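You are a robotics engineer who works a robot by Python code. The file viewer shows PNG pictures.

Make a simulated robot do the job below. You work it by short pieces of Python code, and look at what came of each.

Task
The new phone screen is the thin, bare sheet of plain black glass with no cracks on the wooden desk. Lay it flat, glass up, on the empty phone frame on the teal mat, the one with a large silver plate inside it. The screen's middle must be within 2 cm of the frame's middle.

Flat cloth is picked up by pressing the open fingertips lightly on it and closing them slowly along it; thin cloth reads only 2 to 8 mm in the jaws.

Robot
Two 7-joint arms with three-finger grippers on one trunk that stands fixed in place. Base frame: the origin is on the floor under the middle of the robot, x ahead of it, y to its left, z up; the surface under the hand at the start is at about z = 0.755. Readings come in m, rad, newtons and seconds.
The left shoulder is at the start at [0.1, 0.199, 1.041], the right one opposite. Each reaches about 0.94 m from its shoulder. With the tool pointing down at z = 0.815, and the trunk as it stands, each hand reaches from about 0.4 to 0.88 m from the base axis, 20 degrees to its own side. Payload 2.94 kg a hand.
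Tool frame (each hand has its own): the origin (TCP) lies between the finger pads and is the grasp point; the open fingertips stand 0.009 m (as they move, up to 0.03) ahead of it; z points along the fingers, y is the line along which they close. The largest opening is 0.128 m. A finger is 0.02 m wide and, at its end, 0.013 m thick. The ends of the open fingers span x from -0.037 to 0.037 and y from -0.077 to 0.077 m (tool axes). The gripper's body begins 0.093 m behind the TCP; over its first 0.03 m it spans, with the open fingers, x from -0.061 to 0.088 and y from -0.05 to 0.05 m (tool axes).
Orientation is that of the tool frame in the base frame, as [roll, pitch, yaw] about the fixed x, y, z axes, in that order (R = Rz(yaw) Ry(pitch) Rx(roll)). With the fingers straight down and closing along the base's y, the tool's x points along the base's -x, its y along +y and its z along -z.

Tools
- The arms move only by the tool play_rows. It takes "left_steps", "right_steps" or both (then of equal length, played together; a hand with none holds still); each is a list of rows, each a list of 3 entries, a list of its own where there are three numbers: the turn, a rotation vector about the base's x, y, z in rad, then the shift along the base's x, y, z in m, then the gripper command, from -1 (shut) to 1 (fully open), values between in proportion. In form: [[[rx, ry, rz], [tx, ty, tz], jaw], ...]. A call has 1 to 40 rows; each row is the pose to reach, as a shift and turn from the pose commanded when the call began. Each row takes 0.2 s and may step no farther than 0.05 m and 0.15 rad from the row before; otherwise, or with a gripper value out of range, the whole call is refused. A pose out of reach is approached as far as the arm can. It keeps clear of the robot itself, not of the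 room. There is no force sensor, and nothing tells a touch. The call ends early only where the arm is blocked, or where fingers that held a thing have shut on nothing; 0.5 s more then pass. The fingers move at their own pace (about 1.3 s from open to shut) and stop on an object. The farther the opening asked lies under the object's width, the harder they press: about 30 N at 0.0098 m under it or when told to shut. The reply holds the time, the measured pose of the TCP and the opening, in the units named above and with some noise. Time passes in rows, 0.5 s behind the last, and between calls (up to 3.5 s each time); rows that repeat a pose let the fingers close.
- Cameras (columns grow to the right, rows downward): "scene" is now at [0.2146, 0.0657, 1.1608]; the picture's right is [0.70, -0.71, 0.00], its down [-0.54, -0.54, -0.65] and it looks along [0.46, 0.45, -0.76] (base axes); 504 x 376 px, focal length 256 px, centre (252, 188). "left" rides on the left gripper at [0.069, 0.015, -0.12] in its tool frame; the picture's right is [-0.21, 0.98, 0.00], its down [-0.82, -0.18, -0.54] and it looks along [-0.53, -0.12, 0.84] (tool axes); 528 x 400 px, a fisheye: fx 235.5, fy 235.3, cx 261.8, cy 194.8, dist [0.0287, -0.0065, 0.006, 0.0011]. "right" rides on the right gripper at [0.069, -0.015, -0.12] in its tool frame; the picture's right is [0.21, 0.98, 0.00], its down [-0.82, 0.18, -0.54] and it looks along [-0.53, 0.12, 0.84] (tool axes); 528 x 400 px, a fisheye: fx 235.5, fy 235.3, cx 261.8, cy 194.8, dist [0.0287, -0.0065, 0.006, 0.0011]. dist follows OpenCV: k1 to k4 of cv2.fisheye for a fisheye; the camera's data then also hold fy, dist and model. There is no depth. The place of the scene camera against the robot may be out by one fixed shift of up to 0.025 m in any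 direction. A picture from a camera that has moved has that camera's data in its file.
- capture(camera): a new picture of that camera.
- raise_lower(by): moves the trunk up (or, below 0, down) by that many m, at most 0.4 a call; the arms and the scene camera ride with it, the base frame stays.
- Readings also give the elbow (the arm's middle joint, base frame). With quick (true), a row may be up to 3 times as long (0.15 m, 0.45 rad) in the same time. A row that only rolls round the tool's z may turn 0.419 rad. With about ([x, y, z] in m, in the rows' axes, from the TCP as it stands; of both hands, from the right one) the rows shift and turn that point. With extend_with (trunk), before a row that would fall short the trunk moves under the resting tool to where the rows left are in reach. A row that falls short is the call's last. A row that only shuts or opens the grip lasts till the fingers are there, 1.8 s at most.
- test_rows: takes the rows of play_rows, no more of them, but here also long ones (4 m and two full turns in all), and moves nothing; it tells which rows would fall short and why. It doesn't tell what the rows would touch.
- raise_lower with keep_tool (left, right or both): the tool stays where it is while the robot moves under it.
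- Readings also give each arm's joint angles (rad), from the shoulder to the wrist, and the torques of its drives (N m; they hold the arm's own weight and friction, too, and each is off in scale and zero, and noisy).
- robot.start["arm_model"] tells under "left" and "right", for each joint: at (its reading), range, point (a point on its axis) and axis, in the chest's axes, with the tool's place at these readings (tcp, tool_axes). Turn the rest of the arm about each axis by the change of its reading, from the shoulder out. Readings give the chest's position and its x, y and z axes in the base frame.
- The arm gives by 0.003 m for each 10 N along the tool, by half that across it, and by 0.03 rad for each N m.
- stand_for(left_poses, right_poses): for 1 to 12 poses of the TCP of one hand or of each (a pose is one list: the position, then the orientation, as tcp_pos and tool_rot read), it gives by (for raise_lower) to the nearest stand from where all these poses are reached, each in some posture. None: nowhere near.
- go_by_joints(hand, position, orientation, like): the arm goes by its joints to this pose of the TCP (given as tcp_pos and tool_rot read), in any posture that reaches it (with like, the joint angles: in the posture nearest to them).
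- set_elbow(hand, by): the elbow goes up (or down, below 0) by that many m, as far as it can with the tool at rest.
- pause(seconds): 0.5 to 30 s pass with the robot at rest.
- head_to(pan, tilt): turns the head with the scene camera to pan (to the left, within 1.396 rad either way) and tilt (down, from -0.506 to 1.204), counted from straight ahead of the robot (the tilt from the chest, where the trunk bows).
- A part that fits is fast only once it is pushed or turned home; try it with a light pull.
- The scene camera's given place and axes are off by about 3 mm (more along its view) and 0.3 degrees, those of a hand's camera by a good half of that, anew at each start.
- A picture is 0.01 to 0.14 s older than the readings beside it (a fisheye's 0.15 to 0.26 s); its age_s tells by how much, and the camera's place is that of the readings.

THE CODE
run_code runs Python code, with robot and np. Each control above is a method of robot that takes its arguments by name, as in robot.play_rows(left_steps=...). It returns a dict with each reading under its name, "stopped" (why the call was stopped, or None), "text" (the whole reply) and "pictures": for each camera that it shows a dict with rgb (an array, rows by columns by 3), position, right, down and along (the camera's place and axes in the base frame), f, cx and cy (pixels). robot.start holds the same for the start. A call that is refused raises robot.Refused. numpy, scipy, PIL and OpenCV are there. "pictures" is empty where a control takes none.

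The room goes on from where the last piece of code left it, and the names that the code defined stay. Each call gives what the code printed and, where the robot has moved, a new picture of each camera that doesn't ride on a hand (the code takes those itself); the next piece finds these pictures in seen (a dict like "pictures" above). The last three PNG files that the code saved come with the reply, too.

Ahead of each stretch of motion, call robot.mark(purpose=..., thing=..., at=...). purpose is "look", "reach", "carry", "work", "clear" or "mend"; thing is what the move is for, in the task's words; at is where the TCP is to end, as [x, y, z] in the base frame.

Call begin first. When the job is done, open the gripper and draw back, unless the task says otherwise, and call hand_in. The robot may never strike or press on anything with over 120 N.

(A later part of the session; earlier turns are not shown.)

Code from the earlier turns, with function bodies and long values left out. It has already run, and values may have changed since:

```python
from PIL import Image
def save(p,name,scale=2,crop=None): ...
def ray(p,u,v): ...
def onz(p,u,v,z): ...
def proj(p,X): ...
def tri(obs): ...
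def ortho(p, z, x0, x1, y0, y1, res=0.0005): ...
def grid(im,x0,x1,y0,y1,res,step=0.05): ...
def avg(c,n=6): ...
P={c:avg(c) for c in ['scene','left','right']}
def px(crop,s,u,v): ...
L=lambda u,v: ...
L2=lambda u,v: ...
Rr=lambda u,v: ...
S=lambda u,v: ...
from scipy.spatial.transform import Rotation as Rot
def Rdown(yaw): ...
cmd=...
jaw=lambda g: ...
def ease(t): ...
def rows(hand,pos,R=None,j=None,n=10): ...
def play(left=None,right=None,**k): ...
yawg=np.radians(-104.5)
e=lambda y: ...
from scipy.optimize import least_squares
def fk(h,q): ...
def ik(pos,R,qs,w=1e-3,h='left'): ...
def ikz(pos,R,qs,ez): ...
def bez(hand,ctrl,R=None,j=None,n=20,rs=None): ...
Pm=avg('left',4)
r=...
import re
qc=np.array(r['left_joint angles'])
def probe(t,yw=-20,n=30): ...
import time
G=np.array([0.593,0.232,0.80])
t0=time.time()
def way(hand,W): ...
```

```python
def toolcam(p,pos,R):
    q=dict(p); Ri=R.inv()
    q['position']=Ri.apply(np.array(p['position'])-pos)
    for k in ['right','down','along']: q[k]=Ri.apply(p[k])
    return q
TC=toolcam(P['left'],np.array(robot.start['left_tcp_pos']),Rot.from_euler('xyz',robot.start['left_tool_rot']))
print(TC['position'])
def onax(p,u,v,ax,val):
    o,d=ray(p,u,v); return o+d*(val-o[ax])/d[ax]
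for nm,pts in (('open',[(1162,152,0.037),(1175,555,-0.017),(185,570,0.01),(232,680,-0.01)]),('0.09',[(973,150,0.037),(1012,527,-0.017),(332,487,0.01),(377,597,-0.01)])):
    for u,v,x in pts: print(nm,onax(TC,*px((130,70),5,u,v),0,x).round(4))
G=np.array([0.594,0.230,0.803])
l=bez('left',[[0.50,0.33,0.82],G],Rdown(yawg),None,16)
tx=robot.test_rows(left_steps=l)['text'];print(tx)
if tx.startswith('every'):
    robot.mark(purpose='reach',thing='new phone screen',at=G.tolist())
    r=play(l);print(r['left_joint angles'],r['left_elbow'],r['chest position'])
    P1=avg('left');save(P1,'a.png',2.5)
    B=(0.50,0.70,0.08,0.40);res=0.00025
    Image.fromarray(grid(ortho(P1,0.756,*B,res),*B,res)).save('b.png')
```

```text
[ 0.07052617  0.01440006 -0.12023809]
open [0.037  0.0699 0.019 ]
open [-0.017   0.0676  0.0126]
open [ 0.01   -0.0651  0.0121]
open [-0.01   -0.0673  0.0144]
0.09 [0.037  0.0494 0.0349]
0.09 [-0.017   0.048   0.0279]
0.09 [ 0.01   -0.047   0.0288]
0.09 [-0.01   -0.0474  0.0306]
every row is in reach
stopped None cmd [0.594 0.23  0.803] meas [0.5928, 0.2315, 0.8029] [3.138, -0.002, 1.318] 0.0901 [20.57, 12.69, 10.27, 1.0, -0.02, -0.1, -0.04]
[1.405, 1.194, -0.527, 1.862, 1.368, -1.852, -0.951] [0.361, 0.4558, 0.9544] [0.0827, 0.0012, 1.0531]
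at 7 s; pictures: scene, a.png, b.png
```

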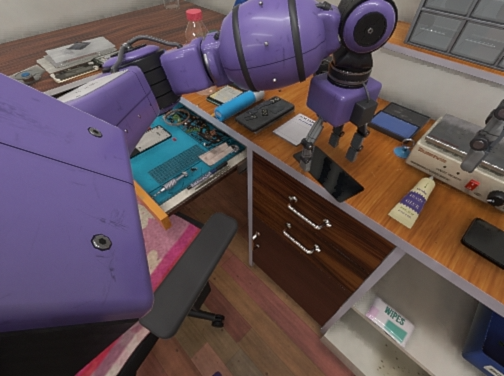

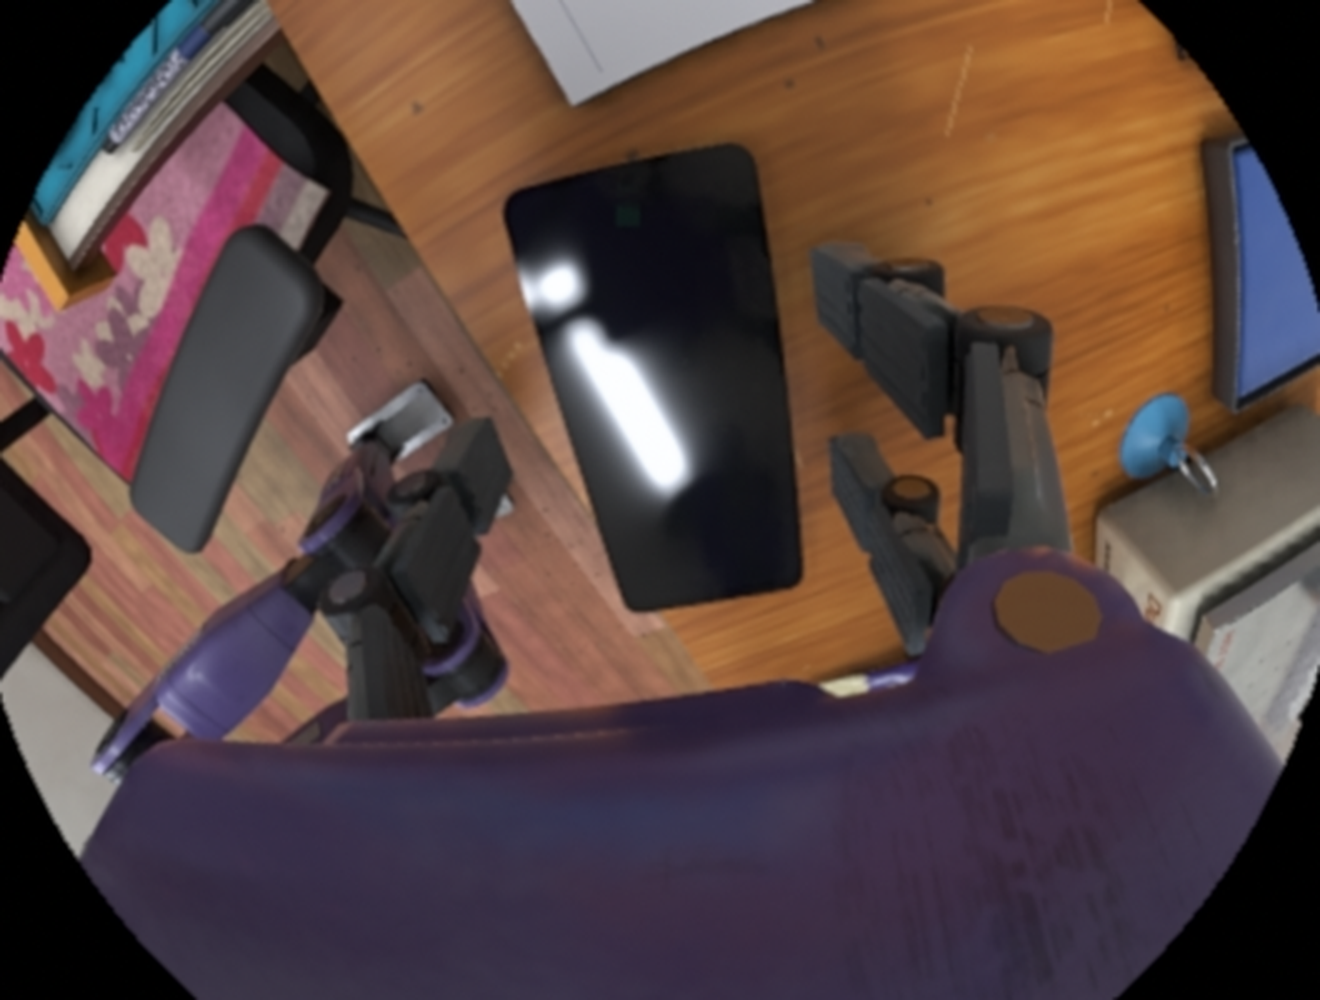

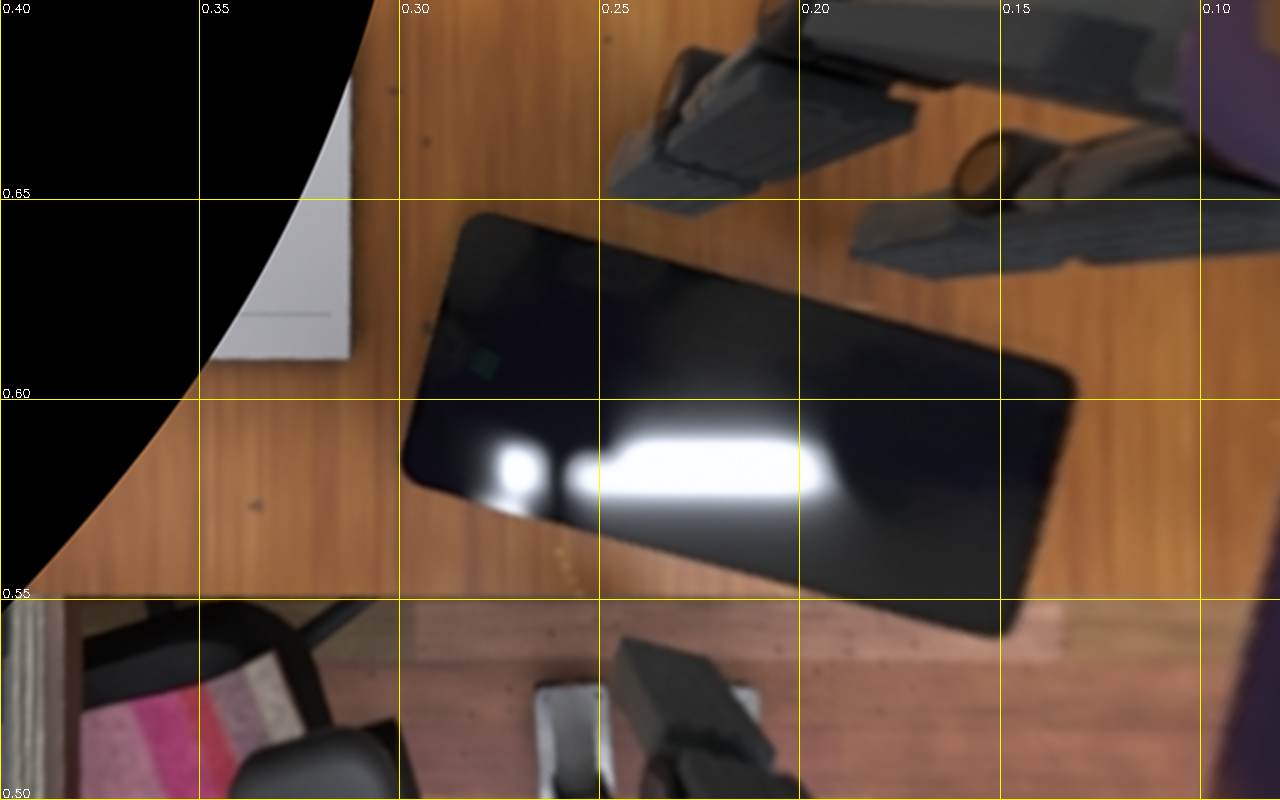

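```python
A=lambda p,u,v:(p,*px((130,70),5,u,v))
F=lambda p,u,v:(p,*px((0,0),2.5,u,v))
print('spot',tri([A(P['left'],342,759),A(Pm,596,770),F(P1,418,107)]))
print('spot',tri([A(Pm,596,770),F(P1,418,107)]))
print('pad corner',tri([A(P['left'],317,857),A(Pm,600,886),F(P1,574,104)]))
c=proj(P1,[0.70-207*.00025,0.40-467*.00025,0.756])[0]
print('glass corner',tri([A(P['left'],285,930),A(Pm,586,974),(P1,*c)]))
c=proj(P1,[0.70-479*.00025,0.40-396*.00025,0.756])[0]
print('glass corner',tri([A(P['left'],259,793),A(Pm,518,833),(P1,*c)]))
def meas(n=8):
    L=[robot.capture(camera='left') for _ in range(n)]
    o={k:np.mean([x[k] for x in L],0) for k in ['left_tcp_pos','left_finger_gap','left_joint torques','left_joint angles'] if k in L[0]}
    return o,L
o,L_=meas();print(o);print(L_[0].keys())
save(P1,'a.png',5,(170,40,400,260))
```

```text
spot (array([0.57087646, 0.33654817, 0.7486224 ]), [np.float64(0.0007710096471716844), np.float64(0.000843118734331548), np.float64(0.0014830488320186266)])
spot (array([0.57099358, 0.33691108, 0.74829095]), [np.float64(0.001131883008499147), np.float64(0.0011318830084989795)])
pad corner (array([0.60969886, 0.31198151, 0.75282972]), [np.float64(0.00112189117504734), np.float64(0.0009843413520633643), np.float64(0.0018154916302970817)])
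glass corner (array([0.64747642, 0.28094222, 0.74979043]), [np.float64(0.0014410144588545403), np.float64(0.0018133980673345346), np.float64(0.002575180453309517)])
glass corner (array([0.57827739, 0.30084391, 0.74998454]), [np.float64(0.0007918469902498861), np.float64(0.0005727125914136527), np.float64(0.0006062148015203405)])
{}
dict_keys(['stopped', 'text', 'taken', 'pictures'])
at 7 s; pictures: a.png
```

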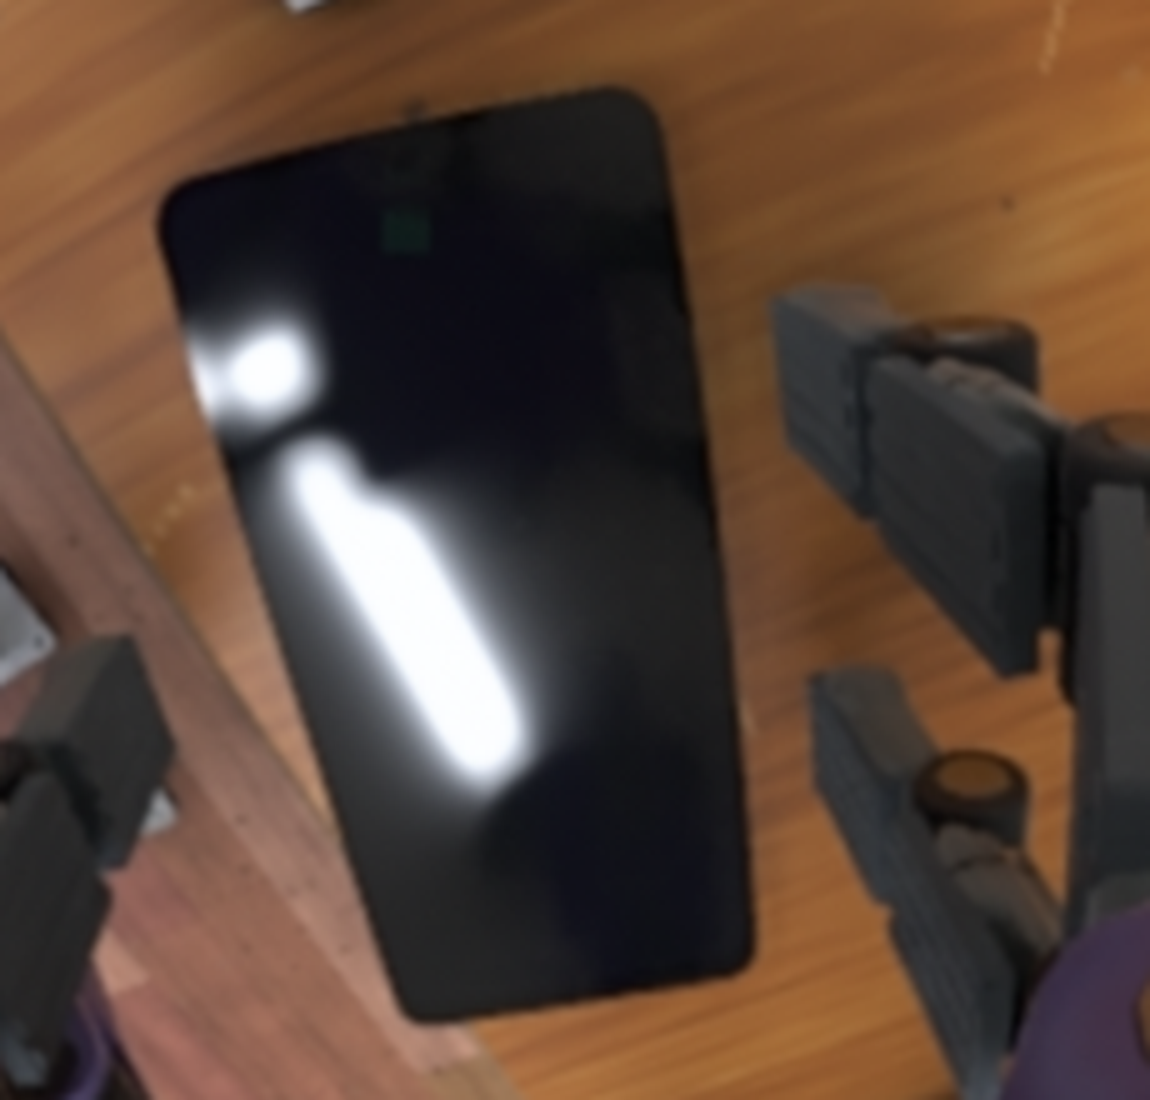

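```python
yawg=np.radians(-105)
G=np.array([0.5975,0.2283,0.782])
robot.mark(purpose='reach',thing='new phone screen',at=G.tolist())
r=play(rows('left',G,Rdown(yawg),jaw(0.082),6))
P2=avg('left');save(P2,'a.png',5,(160,20,400,260))
```

```text
stopped None cmd [0.5975 0.2283 0.782 ] meas [0.5989, 0.2275, 0.7823] [-3.141, 0.0, 1.312] 0.0841 [20.13, 12.86, 10.48, 1.79, -0.06, 0.04, -0.07]
at 9 s; pictures: scene, a.png
```

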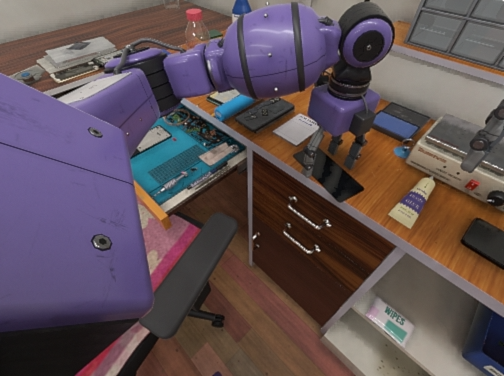

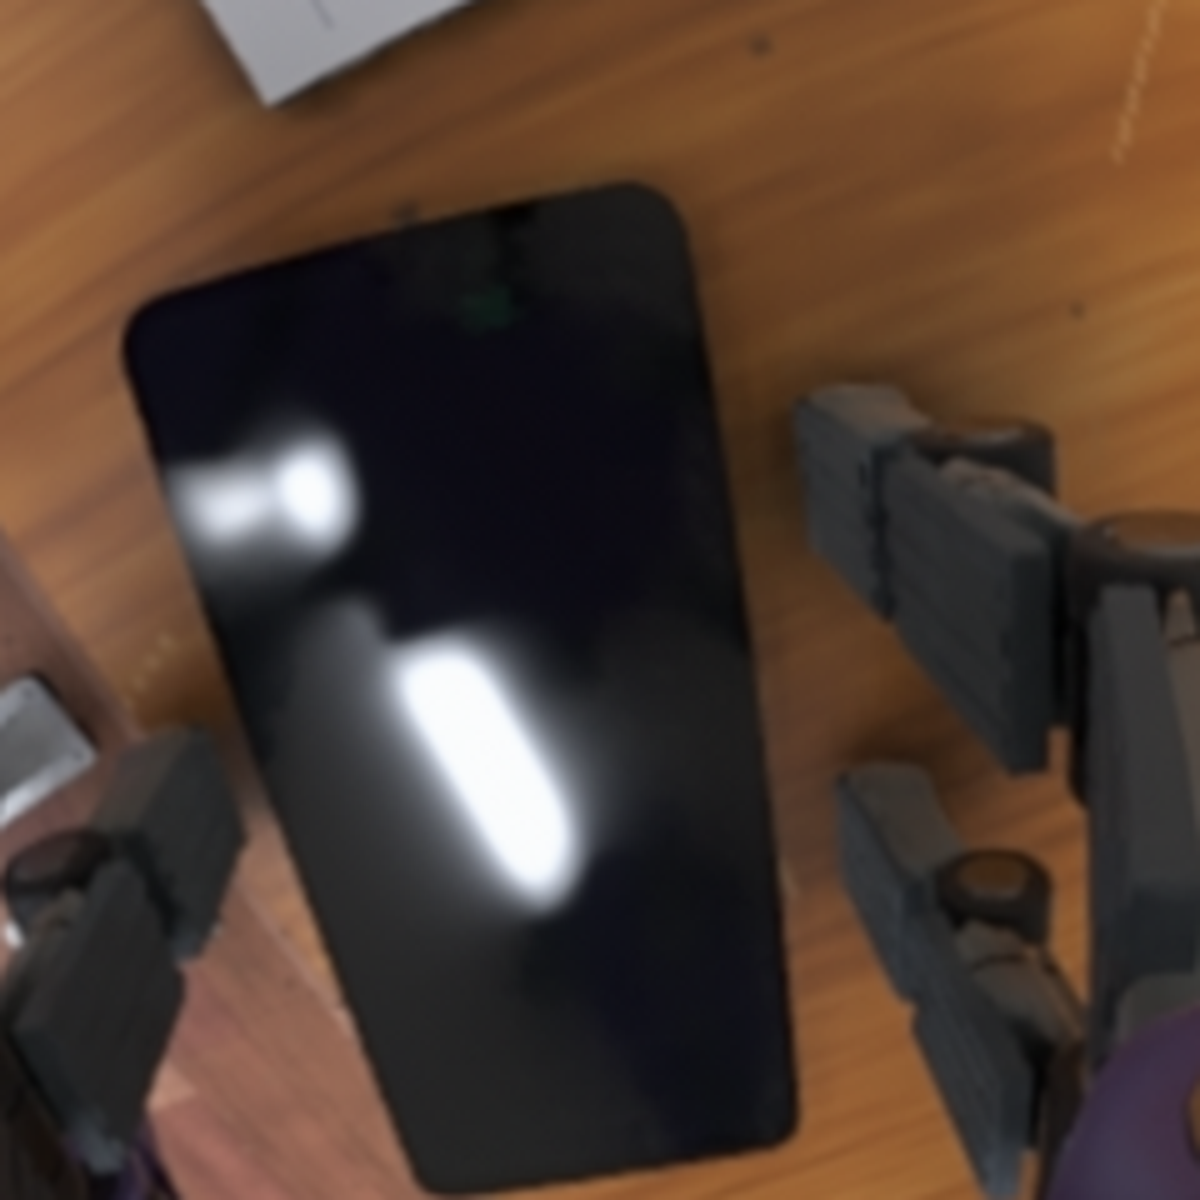

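```python
G=np.array([0.5957,0.2288,0.779])
robot.mark(purpose='reach',thing='new phone screen',at=G.tolist())
r=play(rows('left',G,None,None,3))
P3=avg('left');save(P3,'a.png',5,(160,20,400,260));print(P2['position'],P3['position'])
```

```text
stopped None cmd [0.5957 0.2288 0.779 ] meas [0.5956, 0.2292, 0.7802] [3.141, 0.0, 1.312] 0.0841 [19.6, 12.6, 9.94, 1.14, -0.14, -0.09, -0.04]
[0.6298 0.2906 0.9004] [0.628  0.2909 0.9   ]
at 10 s; pictures: scene, a.png
```

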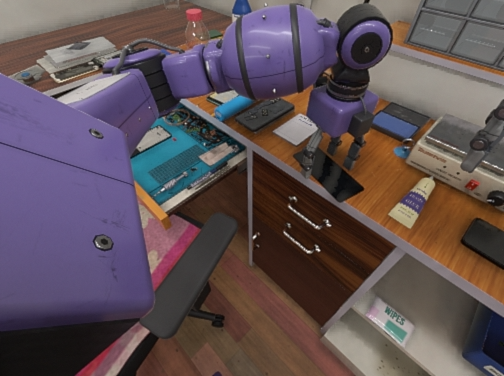

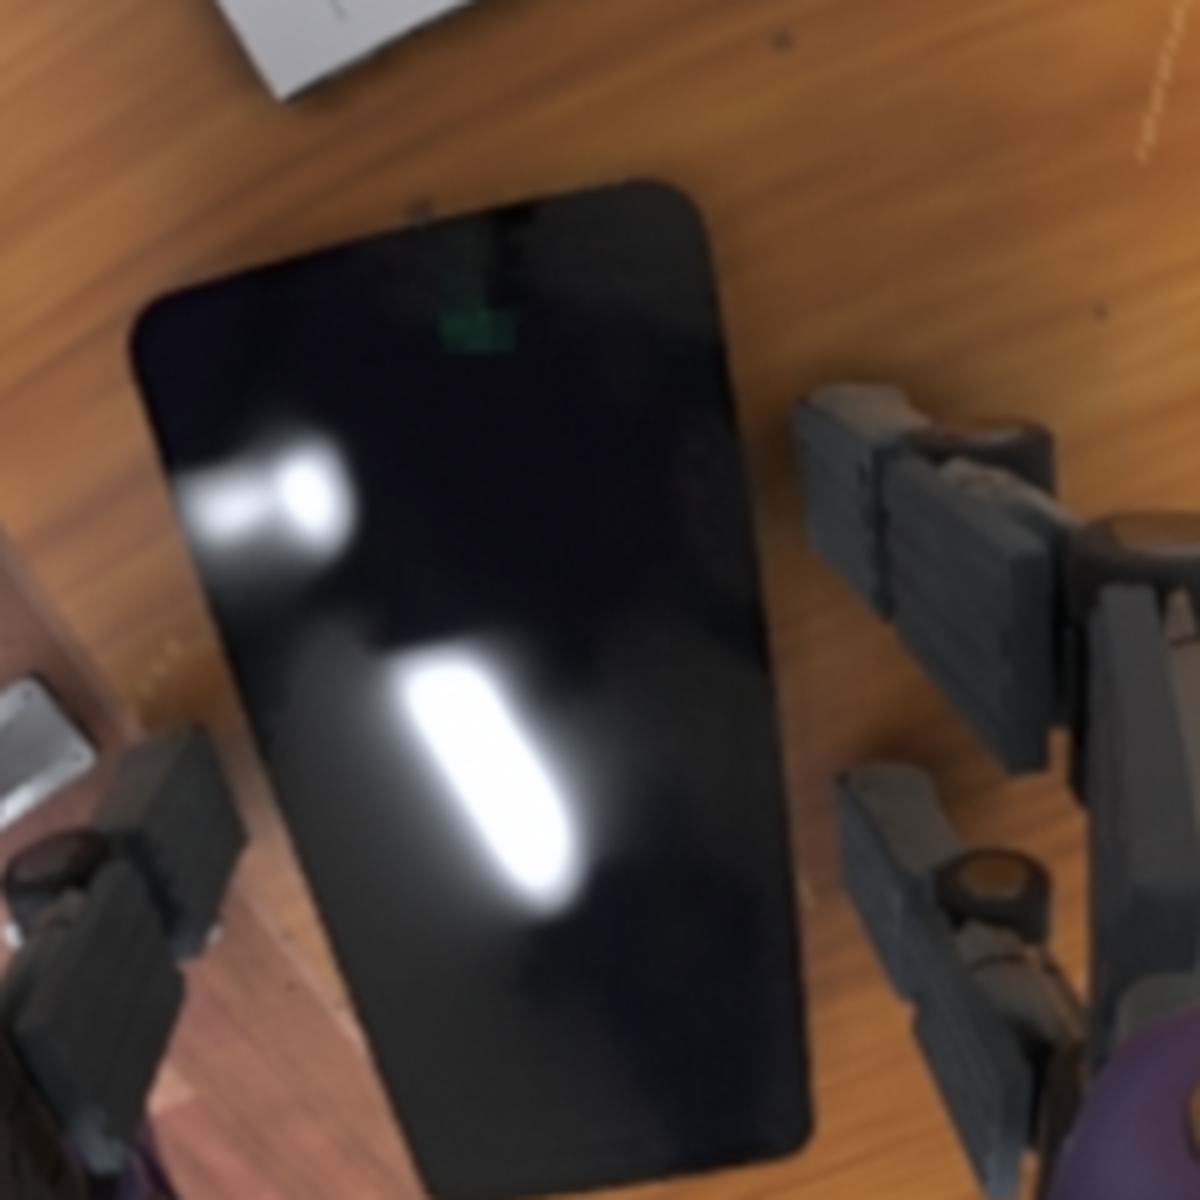

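```python
G=np.array([0.5957,0.2288,0.7785])
robot.mark(purpose='reach',thing='new phone screen',at=G.tolist())
r=play(rows('left',G,None,jaw(0.063),6))
P4=avg('left');save(P4,'a.png',5,(160,20,400,270));print(P4['position'])
```

```text
stopped None cmd [0.5957 0.2288 0.7785] meas [0.5951, 0.2291, 0.7849] [3.138, -0.001, 1.307] 0.0641 [14.61, 11.53, 7.3, 0.25, -0.64, 0.42, -0.16]
[0.6273 0.2908 0.9037]
at 12 s; pictures: scene, a.png
```

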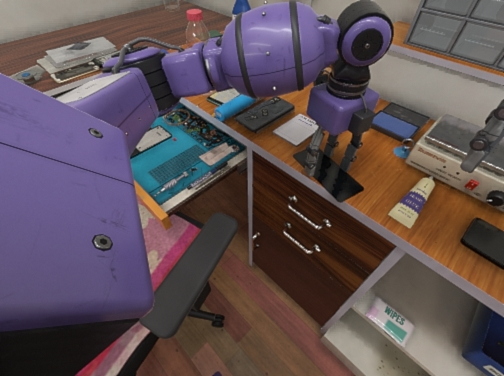

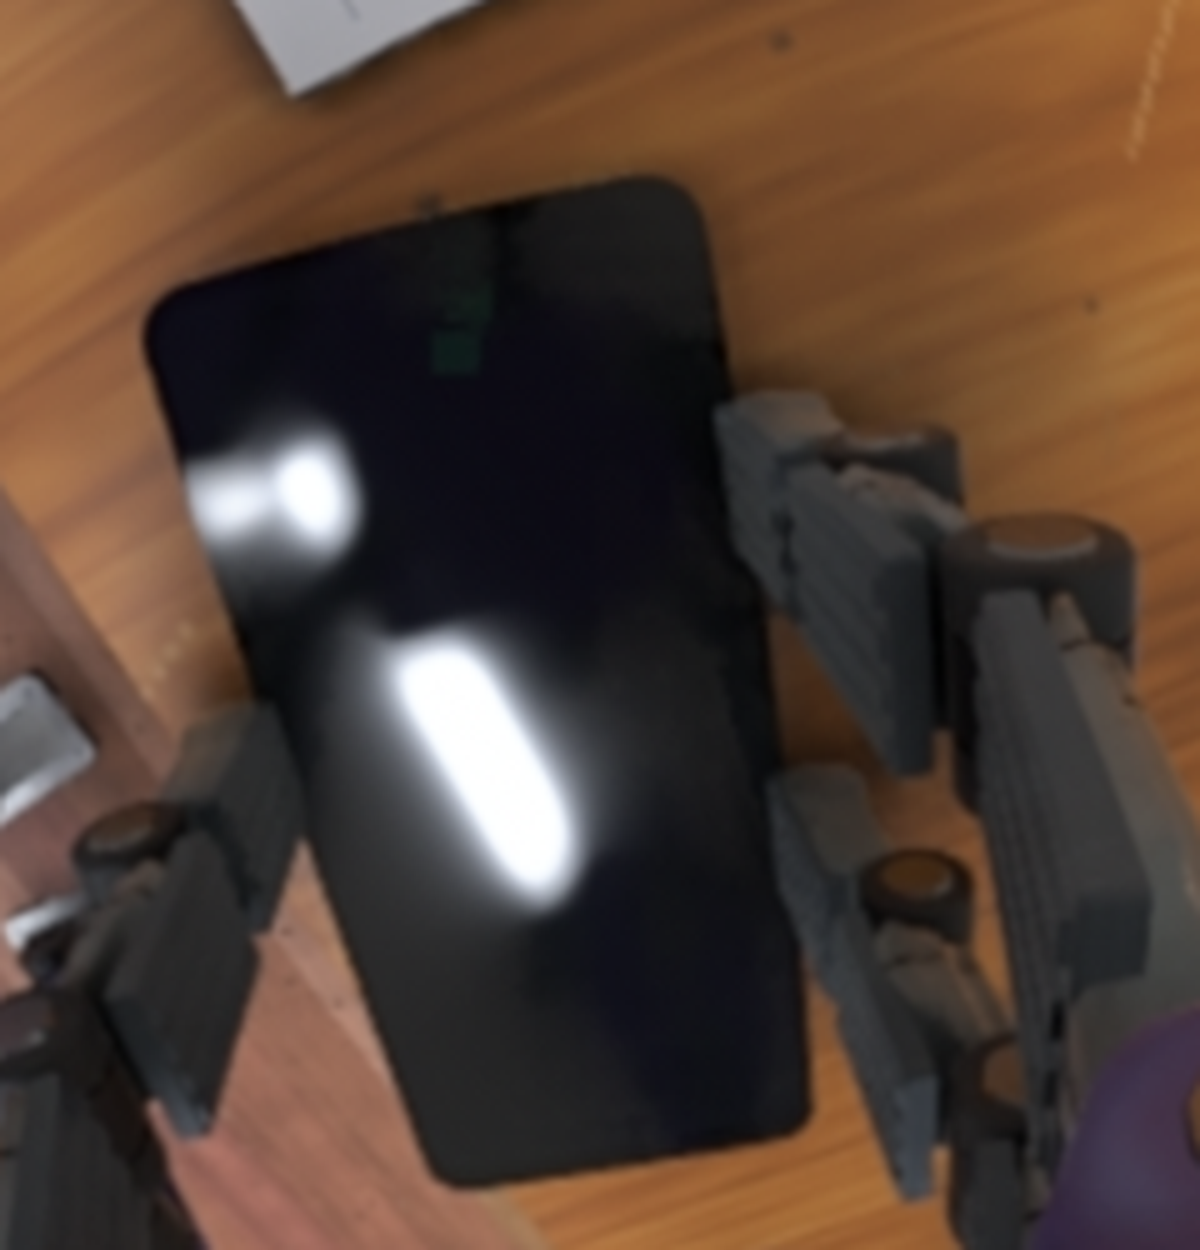

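```python
C=lambda u,v:px((160,20),5,u,v)
for nm,pts in (('0.084',[(795,405,0.037),(838,775,-0.017),(207,729,0.01),(247,835,-0.01)]),('0.064',[(716,408,0.037),(770,778,-0.017),(273,703,0.01),(307,815,-0.01)])):
    for u,v,x in pts: print(nm,onax(TC,*C(u,v),0,x).round(4))
# camera shift from desk marks
f3=[(282,101),(780,40),(1100,311),(418,208),(1142,158),(178,645)]
f4=[(294,97),(780,40),(1091,304),(428,203),(1133,156),(187,628)]
f2=[(270,106),(760,44),(1077,310),(405,212),(1118,160),(167,641)]
X3=np.array([onax(TC,*C(*a),2,0.031) for a in f3])
for f in (f2,f4):
    s=least_squares(lambda t:(proj(TC,Rot.from_rotvec([0,0,t[3]]).apply(X3)+t[:3])-np.array([C(*a) for a in f])).ravel(),np.zeros(4));print(s.x.round(4),np.abs(s.fun).max())
def toolortho(p,z,res=0.00015):
    q=dict(TC);q['rgb']=p['rgb']; B=(-0.11,0.09,-0.06,0.06)
    im=ortho(q,z,*B,res); im=(255*(im/255.)**0.6).astype(np.uint8)
    return grid(im,*B,res,0.02)
Image.fromarray(np.hstack([toolortho(P3,0.030),toolortho(P4,0.033)])).save('a.png')
save(avg('scene'),'b.png',10,(280,120,380,210))
pr=avg('right');save(pr,'c.png',8,(320,110,450,230))
```

```text
0.084 [0.037  0.0455 0.0345]
0.084 [-0.017   0.0448  0.0297]
0.084 [ 0.01   -0.0433  0.0297]
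0.084 [-0.01   -0.0446  0.0331]
0.064 [0.037  0.0358 0.041 ]
0.064 [-0.017   0.0349  0.0325]
0.064 [ 0.01   -0.0339  0.0338]
0.064 [-0.01   -0.0351  0.0356]
[ 0.0001 -0.0022  0.0027  0.0027] 0.34946722938263974
[0.0006 0.0006 0.0042 0.0038] 0.2927445984753376
at 12 s; pictures: a.png, b.png, c.png
```

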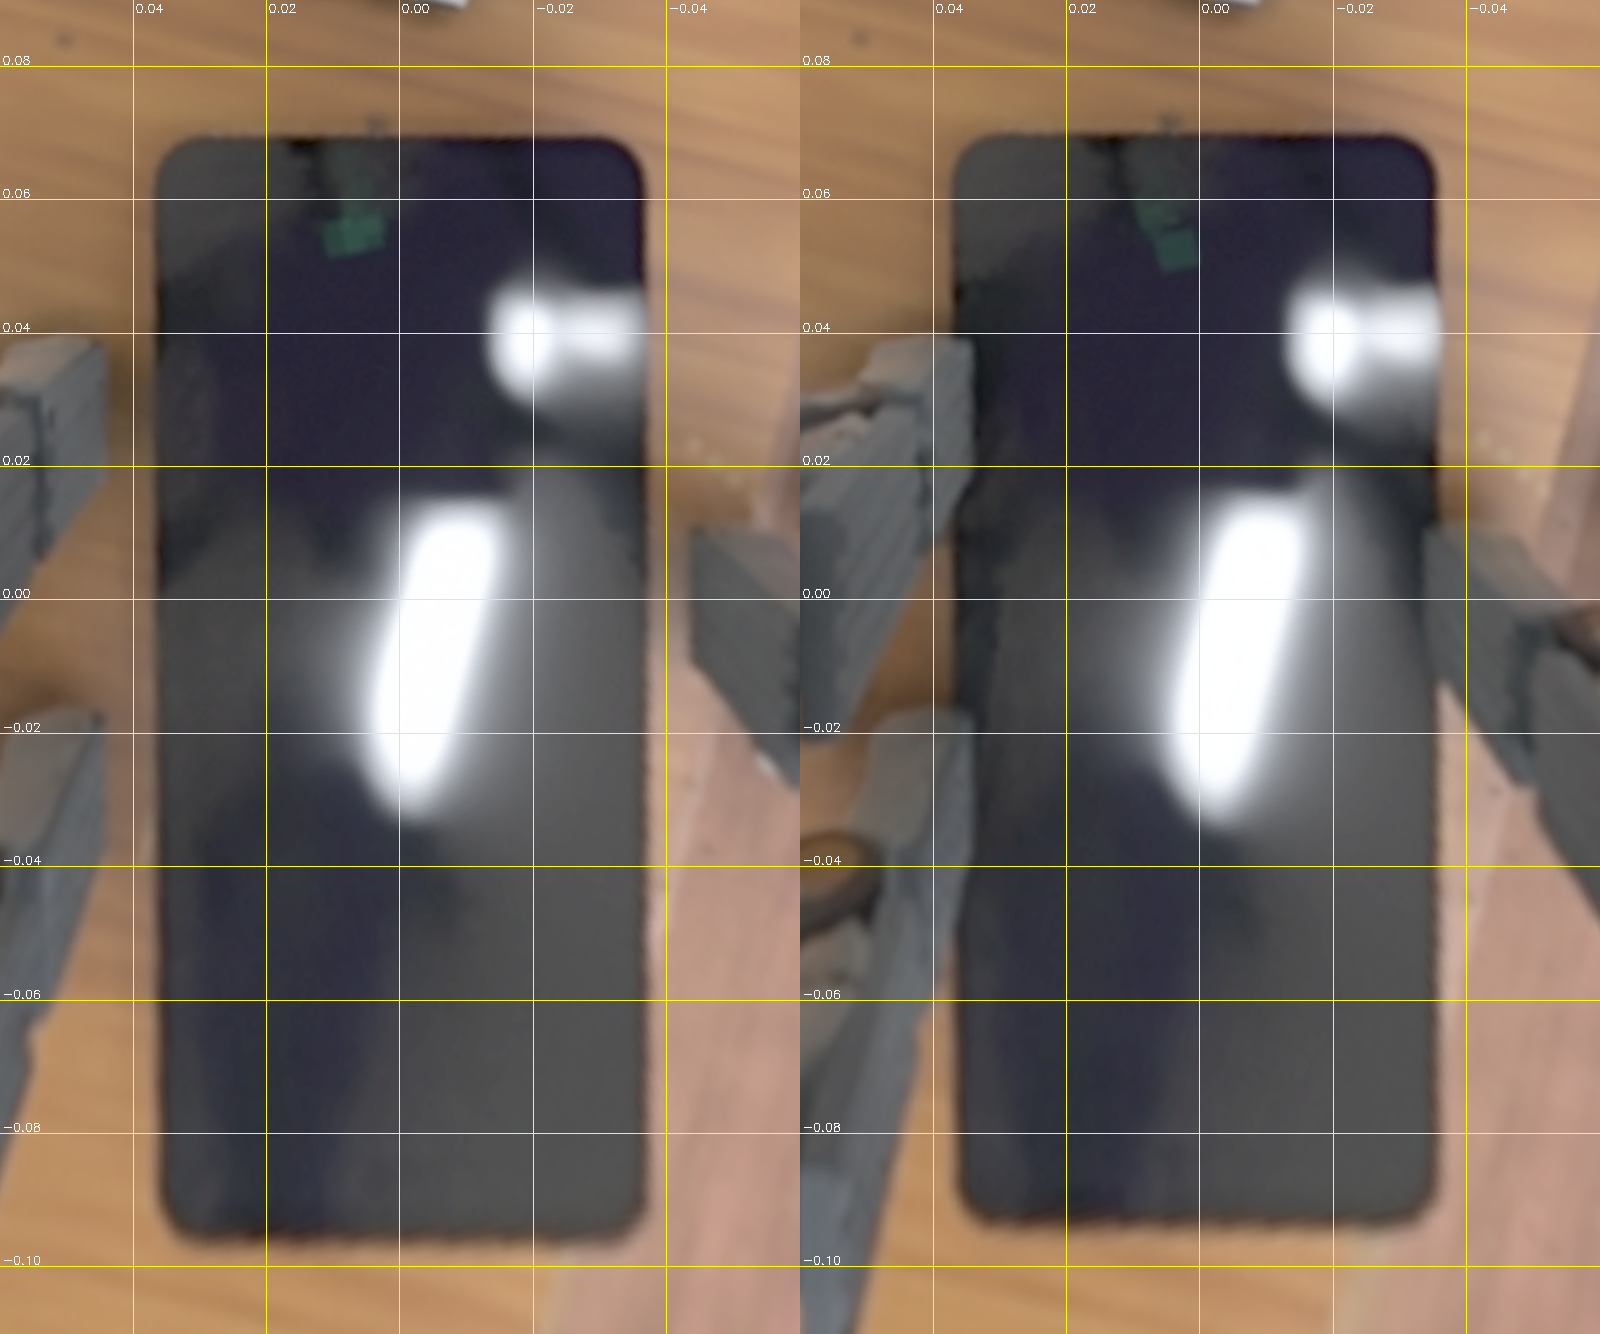

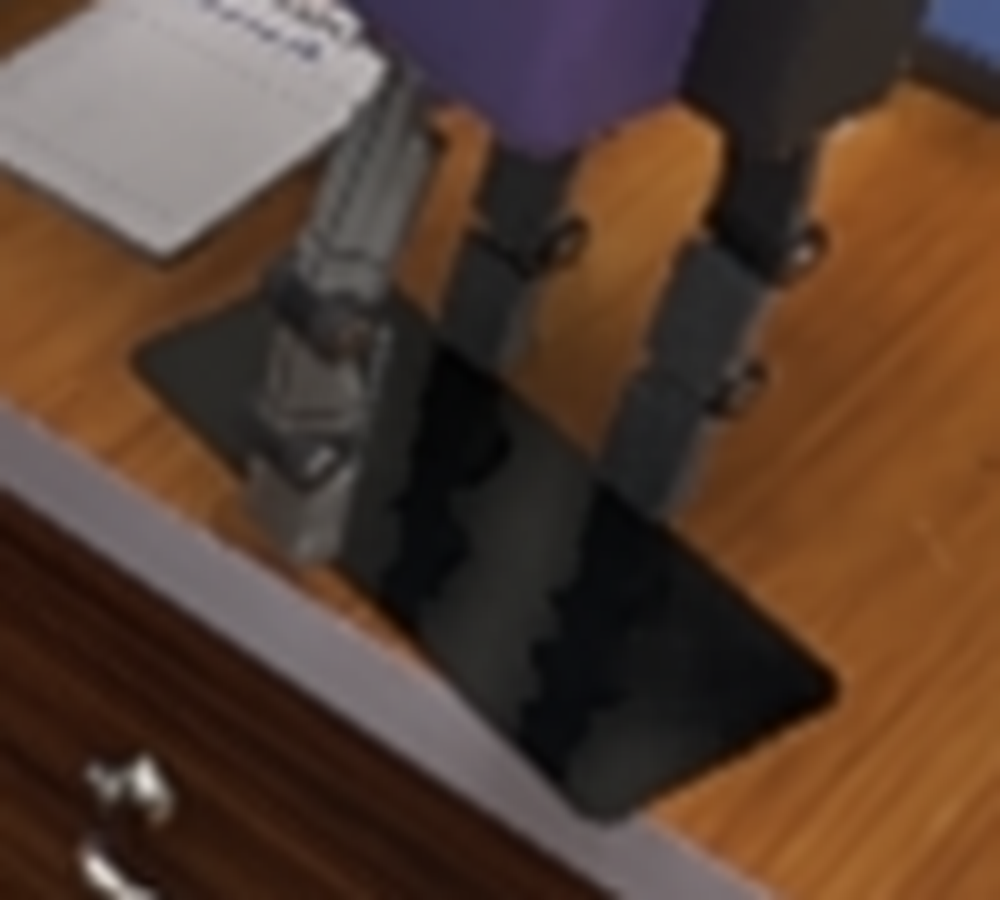

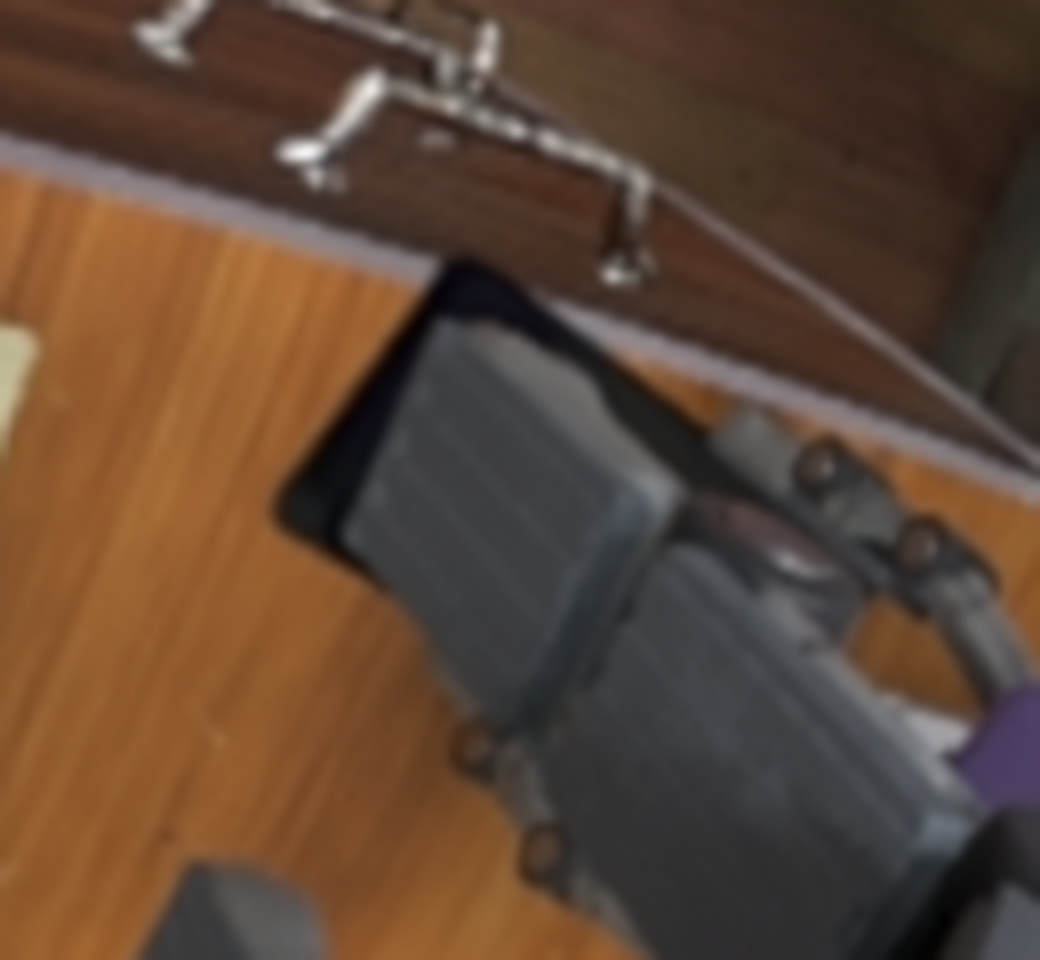

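```python
G=np.array([0.5957,0.2288,0.795])
robot.mark(purpose='carry',thing='new phone screen',at=G.tolist())
r=play(rows('left',G,None,None,5))
P5=avg('left');print(P5['position'])
Image.fromarray(np.hstack([toolortho(P4,0.033),toolortho(P5,0.033)])).save('a.png')
save(avg('scene'),'b.png',10,(280,120,380,210))
```

```text
stopped None cmd [0.5957 0.2288 0.795 ] meas [0.5953, 0.2285, 0.7945] [3.139, 0.0, 1.305] 0.0623 [20.42, 13.32, 11.13, 1.19, 0.1, -0.06, 0.0]
[0.6267 0.2899 0.9138]
at 14 s; pictures: scene, a.png, b.png
```

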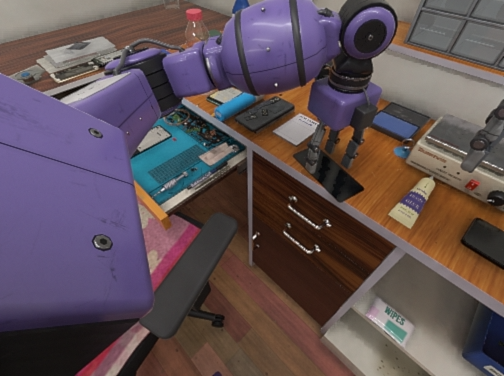

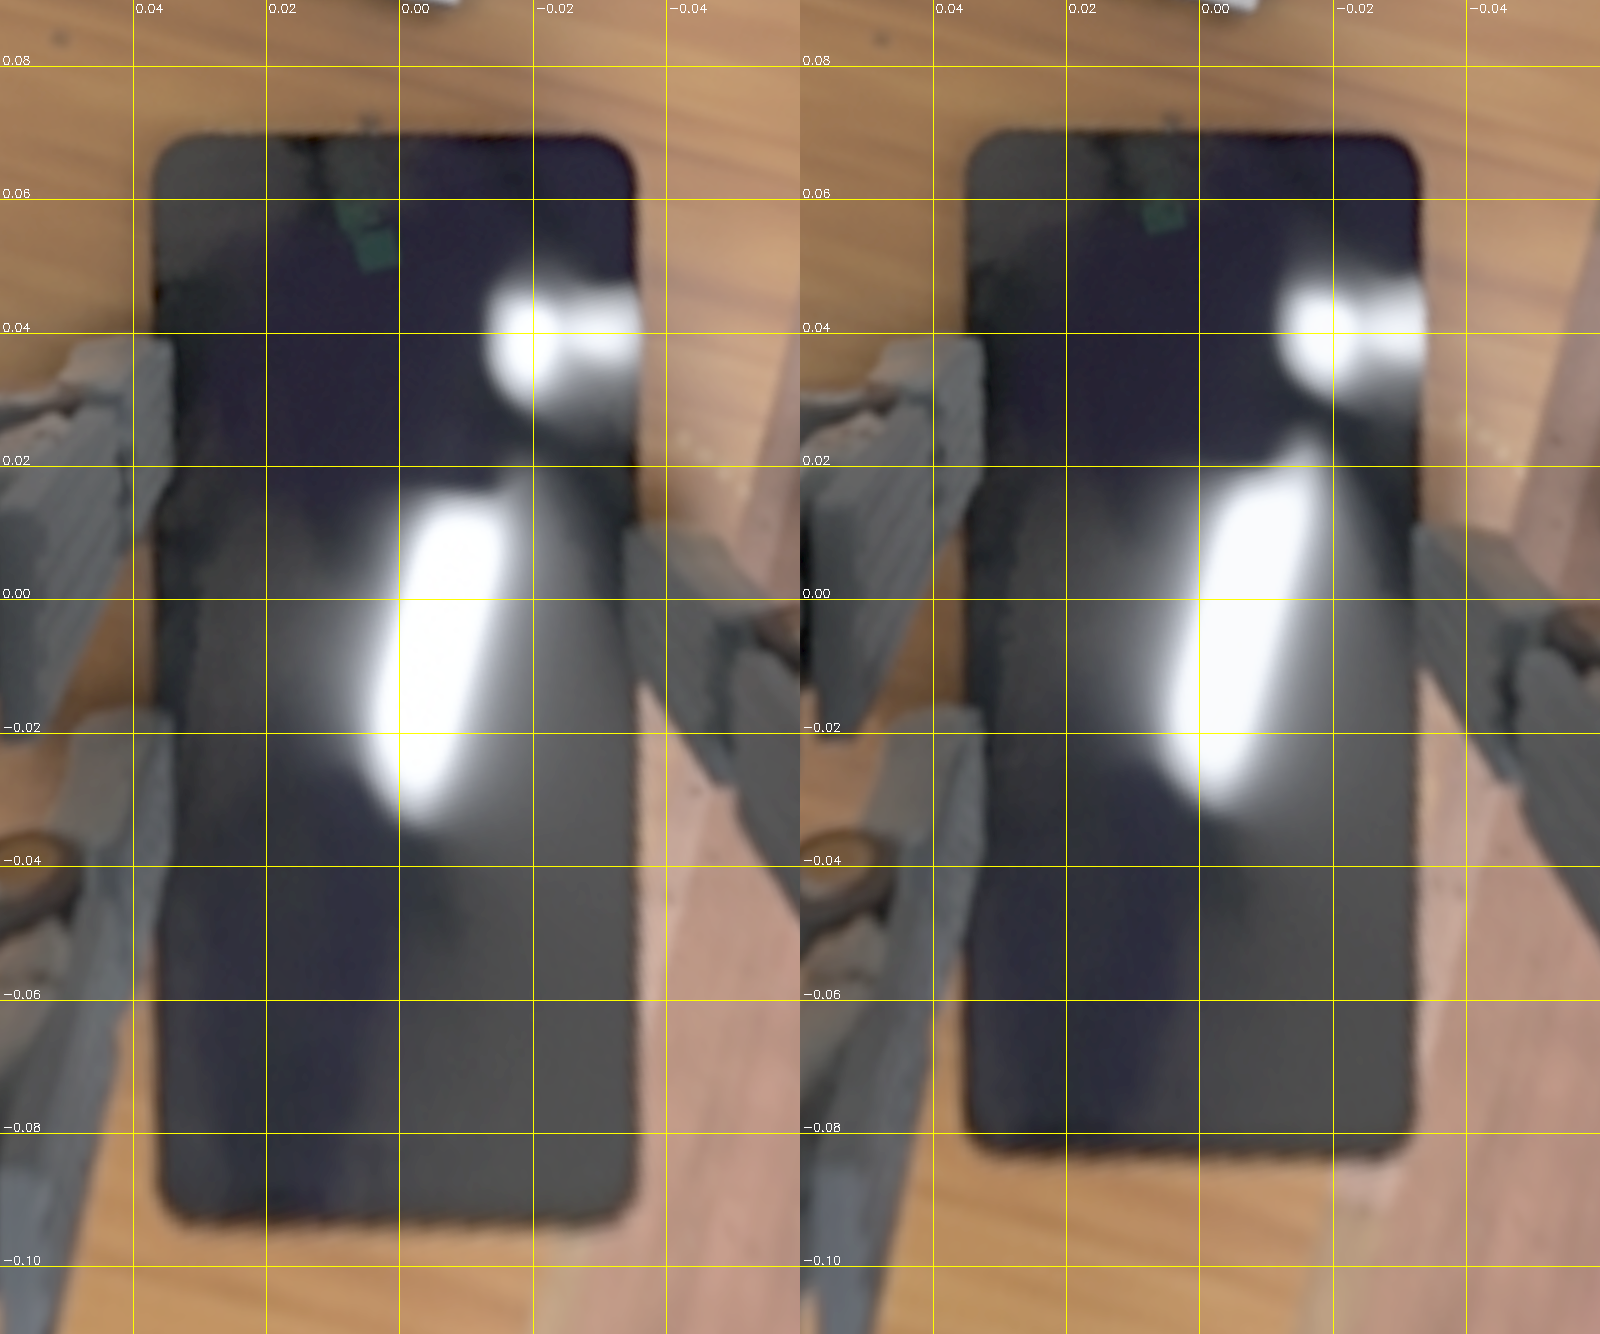

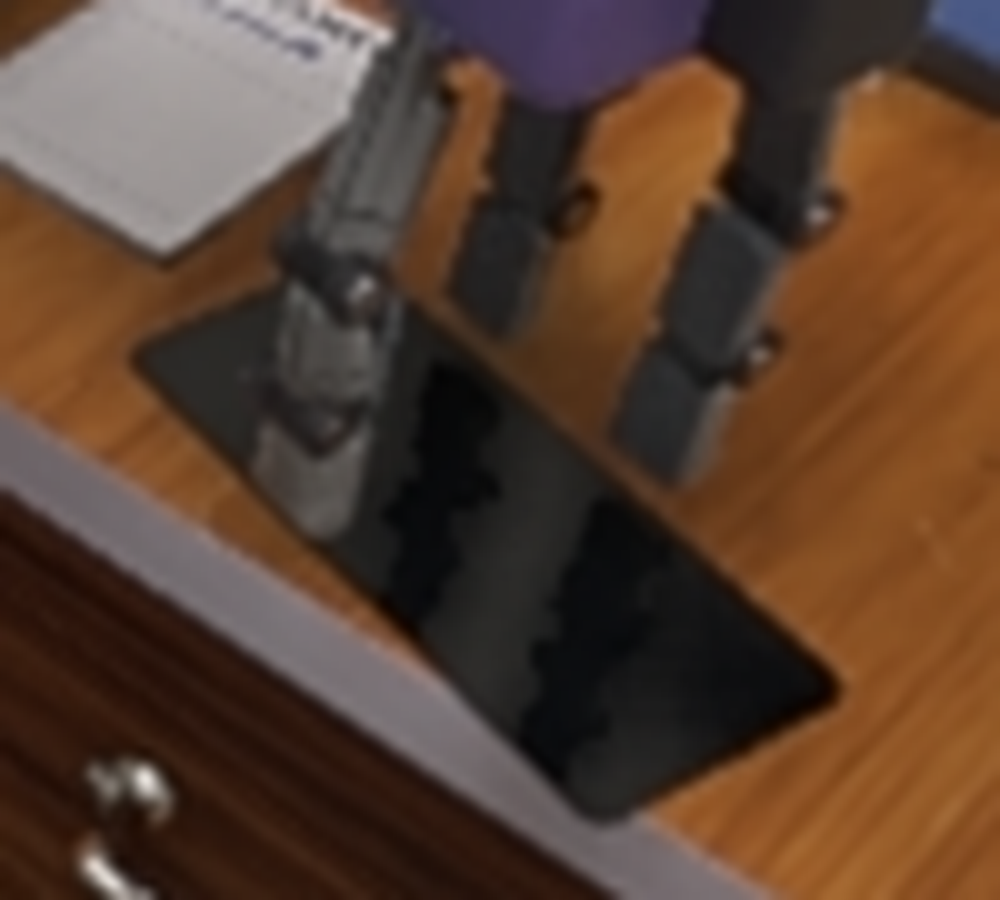

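```python
from scipy.ndimage import map_coordinates
def fitrect(p,z,c,ang,Lh=0.0795,Wh=0.0355,spans=None):
    a=np.array([np.cos(ang),np.sin(ang),0]); b=np.array([np.sin(ang),-np.cos(ang),0]); c=np.array([c[0],c[1],z])
    g=p['rgb'].astype(float)@[0.299,0.587,0.114]; out={}
    for nm,n,t,h,ext in (('+a',a,b,Lh,Wh),('-a',-a,b,Lh,Wh),('+b',b,a,Wh,Lh),('-b',-b,a,Wh,Lh)):
        ds=np.linspace(-0.008,0.008,161); res=[]
        for s in np.linspace(-ext+0.01,ext-0.01,25):
            uv=proj(p,c+s*t+(h+ds)[:,None]*n); v=map_coordinates(g,[uv[:,1],uv[:,0]],order=3)
            lo,hi=v[:20].mean(),v[-20:].mean()
            if hi-lo>35 and lo<70: res.append((s,h+ds[np.argmax(np.gradient(v))]))
        res=np.array(res)
        out[nm]=(round(np.median(res[:,1]),4),len(res)) if len(res)>3 else None
    return out
for nm,p,c in (('scene',P['scene'],(0.6075,0.2265)),('right',P['right'],(0.593,0.215)),('left',P['left'],(0.589,0.215)),('Pm',Pm,(0.591,0.215)),('P1',P1,(0.5936,0.215)),('P5',P5,(0.5936,0.215))):
    o=fitrect(p,0.755,c,np.radians(75)); d=np.array(p['position'])-[*c,0.755]
    print(nm,o,'view/a',round(d@[.259,.966,0]/d[2],2),'view/b',round(d@[.966,-.259,0]/d[2],2))
    if all(o.values()): print('   L',o['+a'][0]+o['-a'][0],'W',o['+b'][0]+o['-b'][0])
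im=(255*(P1['rgb']/255.)**0.6).astype(np.uint8)
save(im,'a.png',16,(315,88,375,148)); save(im,'b.png',16,(160,158,220,218))
```

```text
scene {'+a': (np.float64(0.0812), 25), '-a': (np.float64(0.0811), 25), '+b': (np.float64(0.0366), 24), '-b': (np.float64(0.0359), 25)} view/a -0.63 view/b -0.83
   L 0.1623 W 0.07250000000000001
right {'+a': (np.float64(0.0796), 4), '-a': (np.float64(0.0801), 25), '+b': (np.float64(0.036), 25), '-b': (np.float64(0.0347), 18)} view/a -0.51 view/b -0.2
   L 0.1597 W 0.0707
left {'+a': (np.float64(0.081), 25), '-a': (np.float64(0.0796), 19), '+b': (np.float64(0.0344), 12), '-b': (np.float64(0.0367), 8)} view/a 0.7 view/b -1.02
   L 0.16060000000000002 W 0.0711
Pm {'+a': (np.float64(0.081), 25), '-a': None, '+b': (np.float64(0.0301), 20), '-b': (np.float64(0.0406), 14)} view/a 0.73 view/b -0.97
P1 {'+a': (np.float64(0.0802), 25), '-a': (np.float64(0.0804), 25), '+b': (np.float64(0.0355), 25), '-b': (np.float64(0.0357), 16)} view/a 0.49 view/b 0.06
   L 0.1606 W 0.0712
P5 {'+a': (np.float64(0.0811), 25), '-a': (np.float64(0.0791), 25), '+b': (np.float64(0.0328), 12), '-b': (np.float64(0.0367), 17)} view/a 0.51 view/b 0.08
   L 0.1602 W 0.0695
at 14 s; pictures: a.png, b.png
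```

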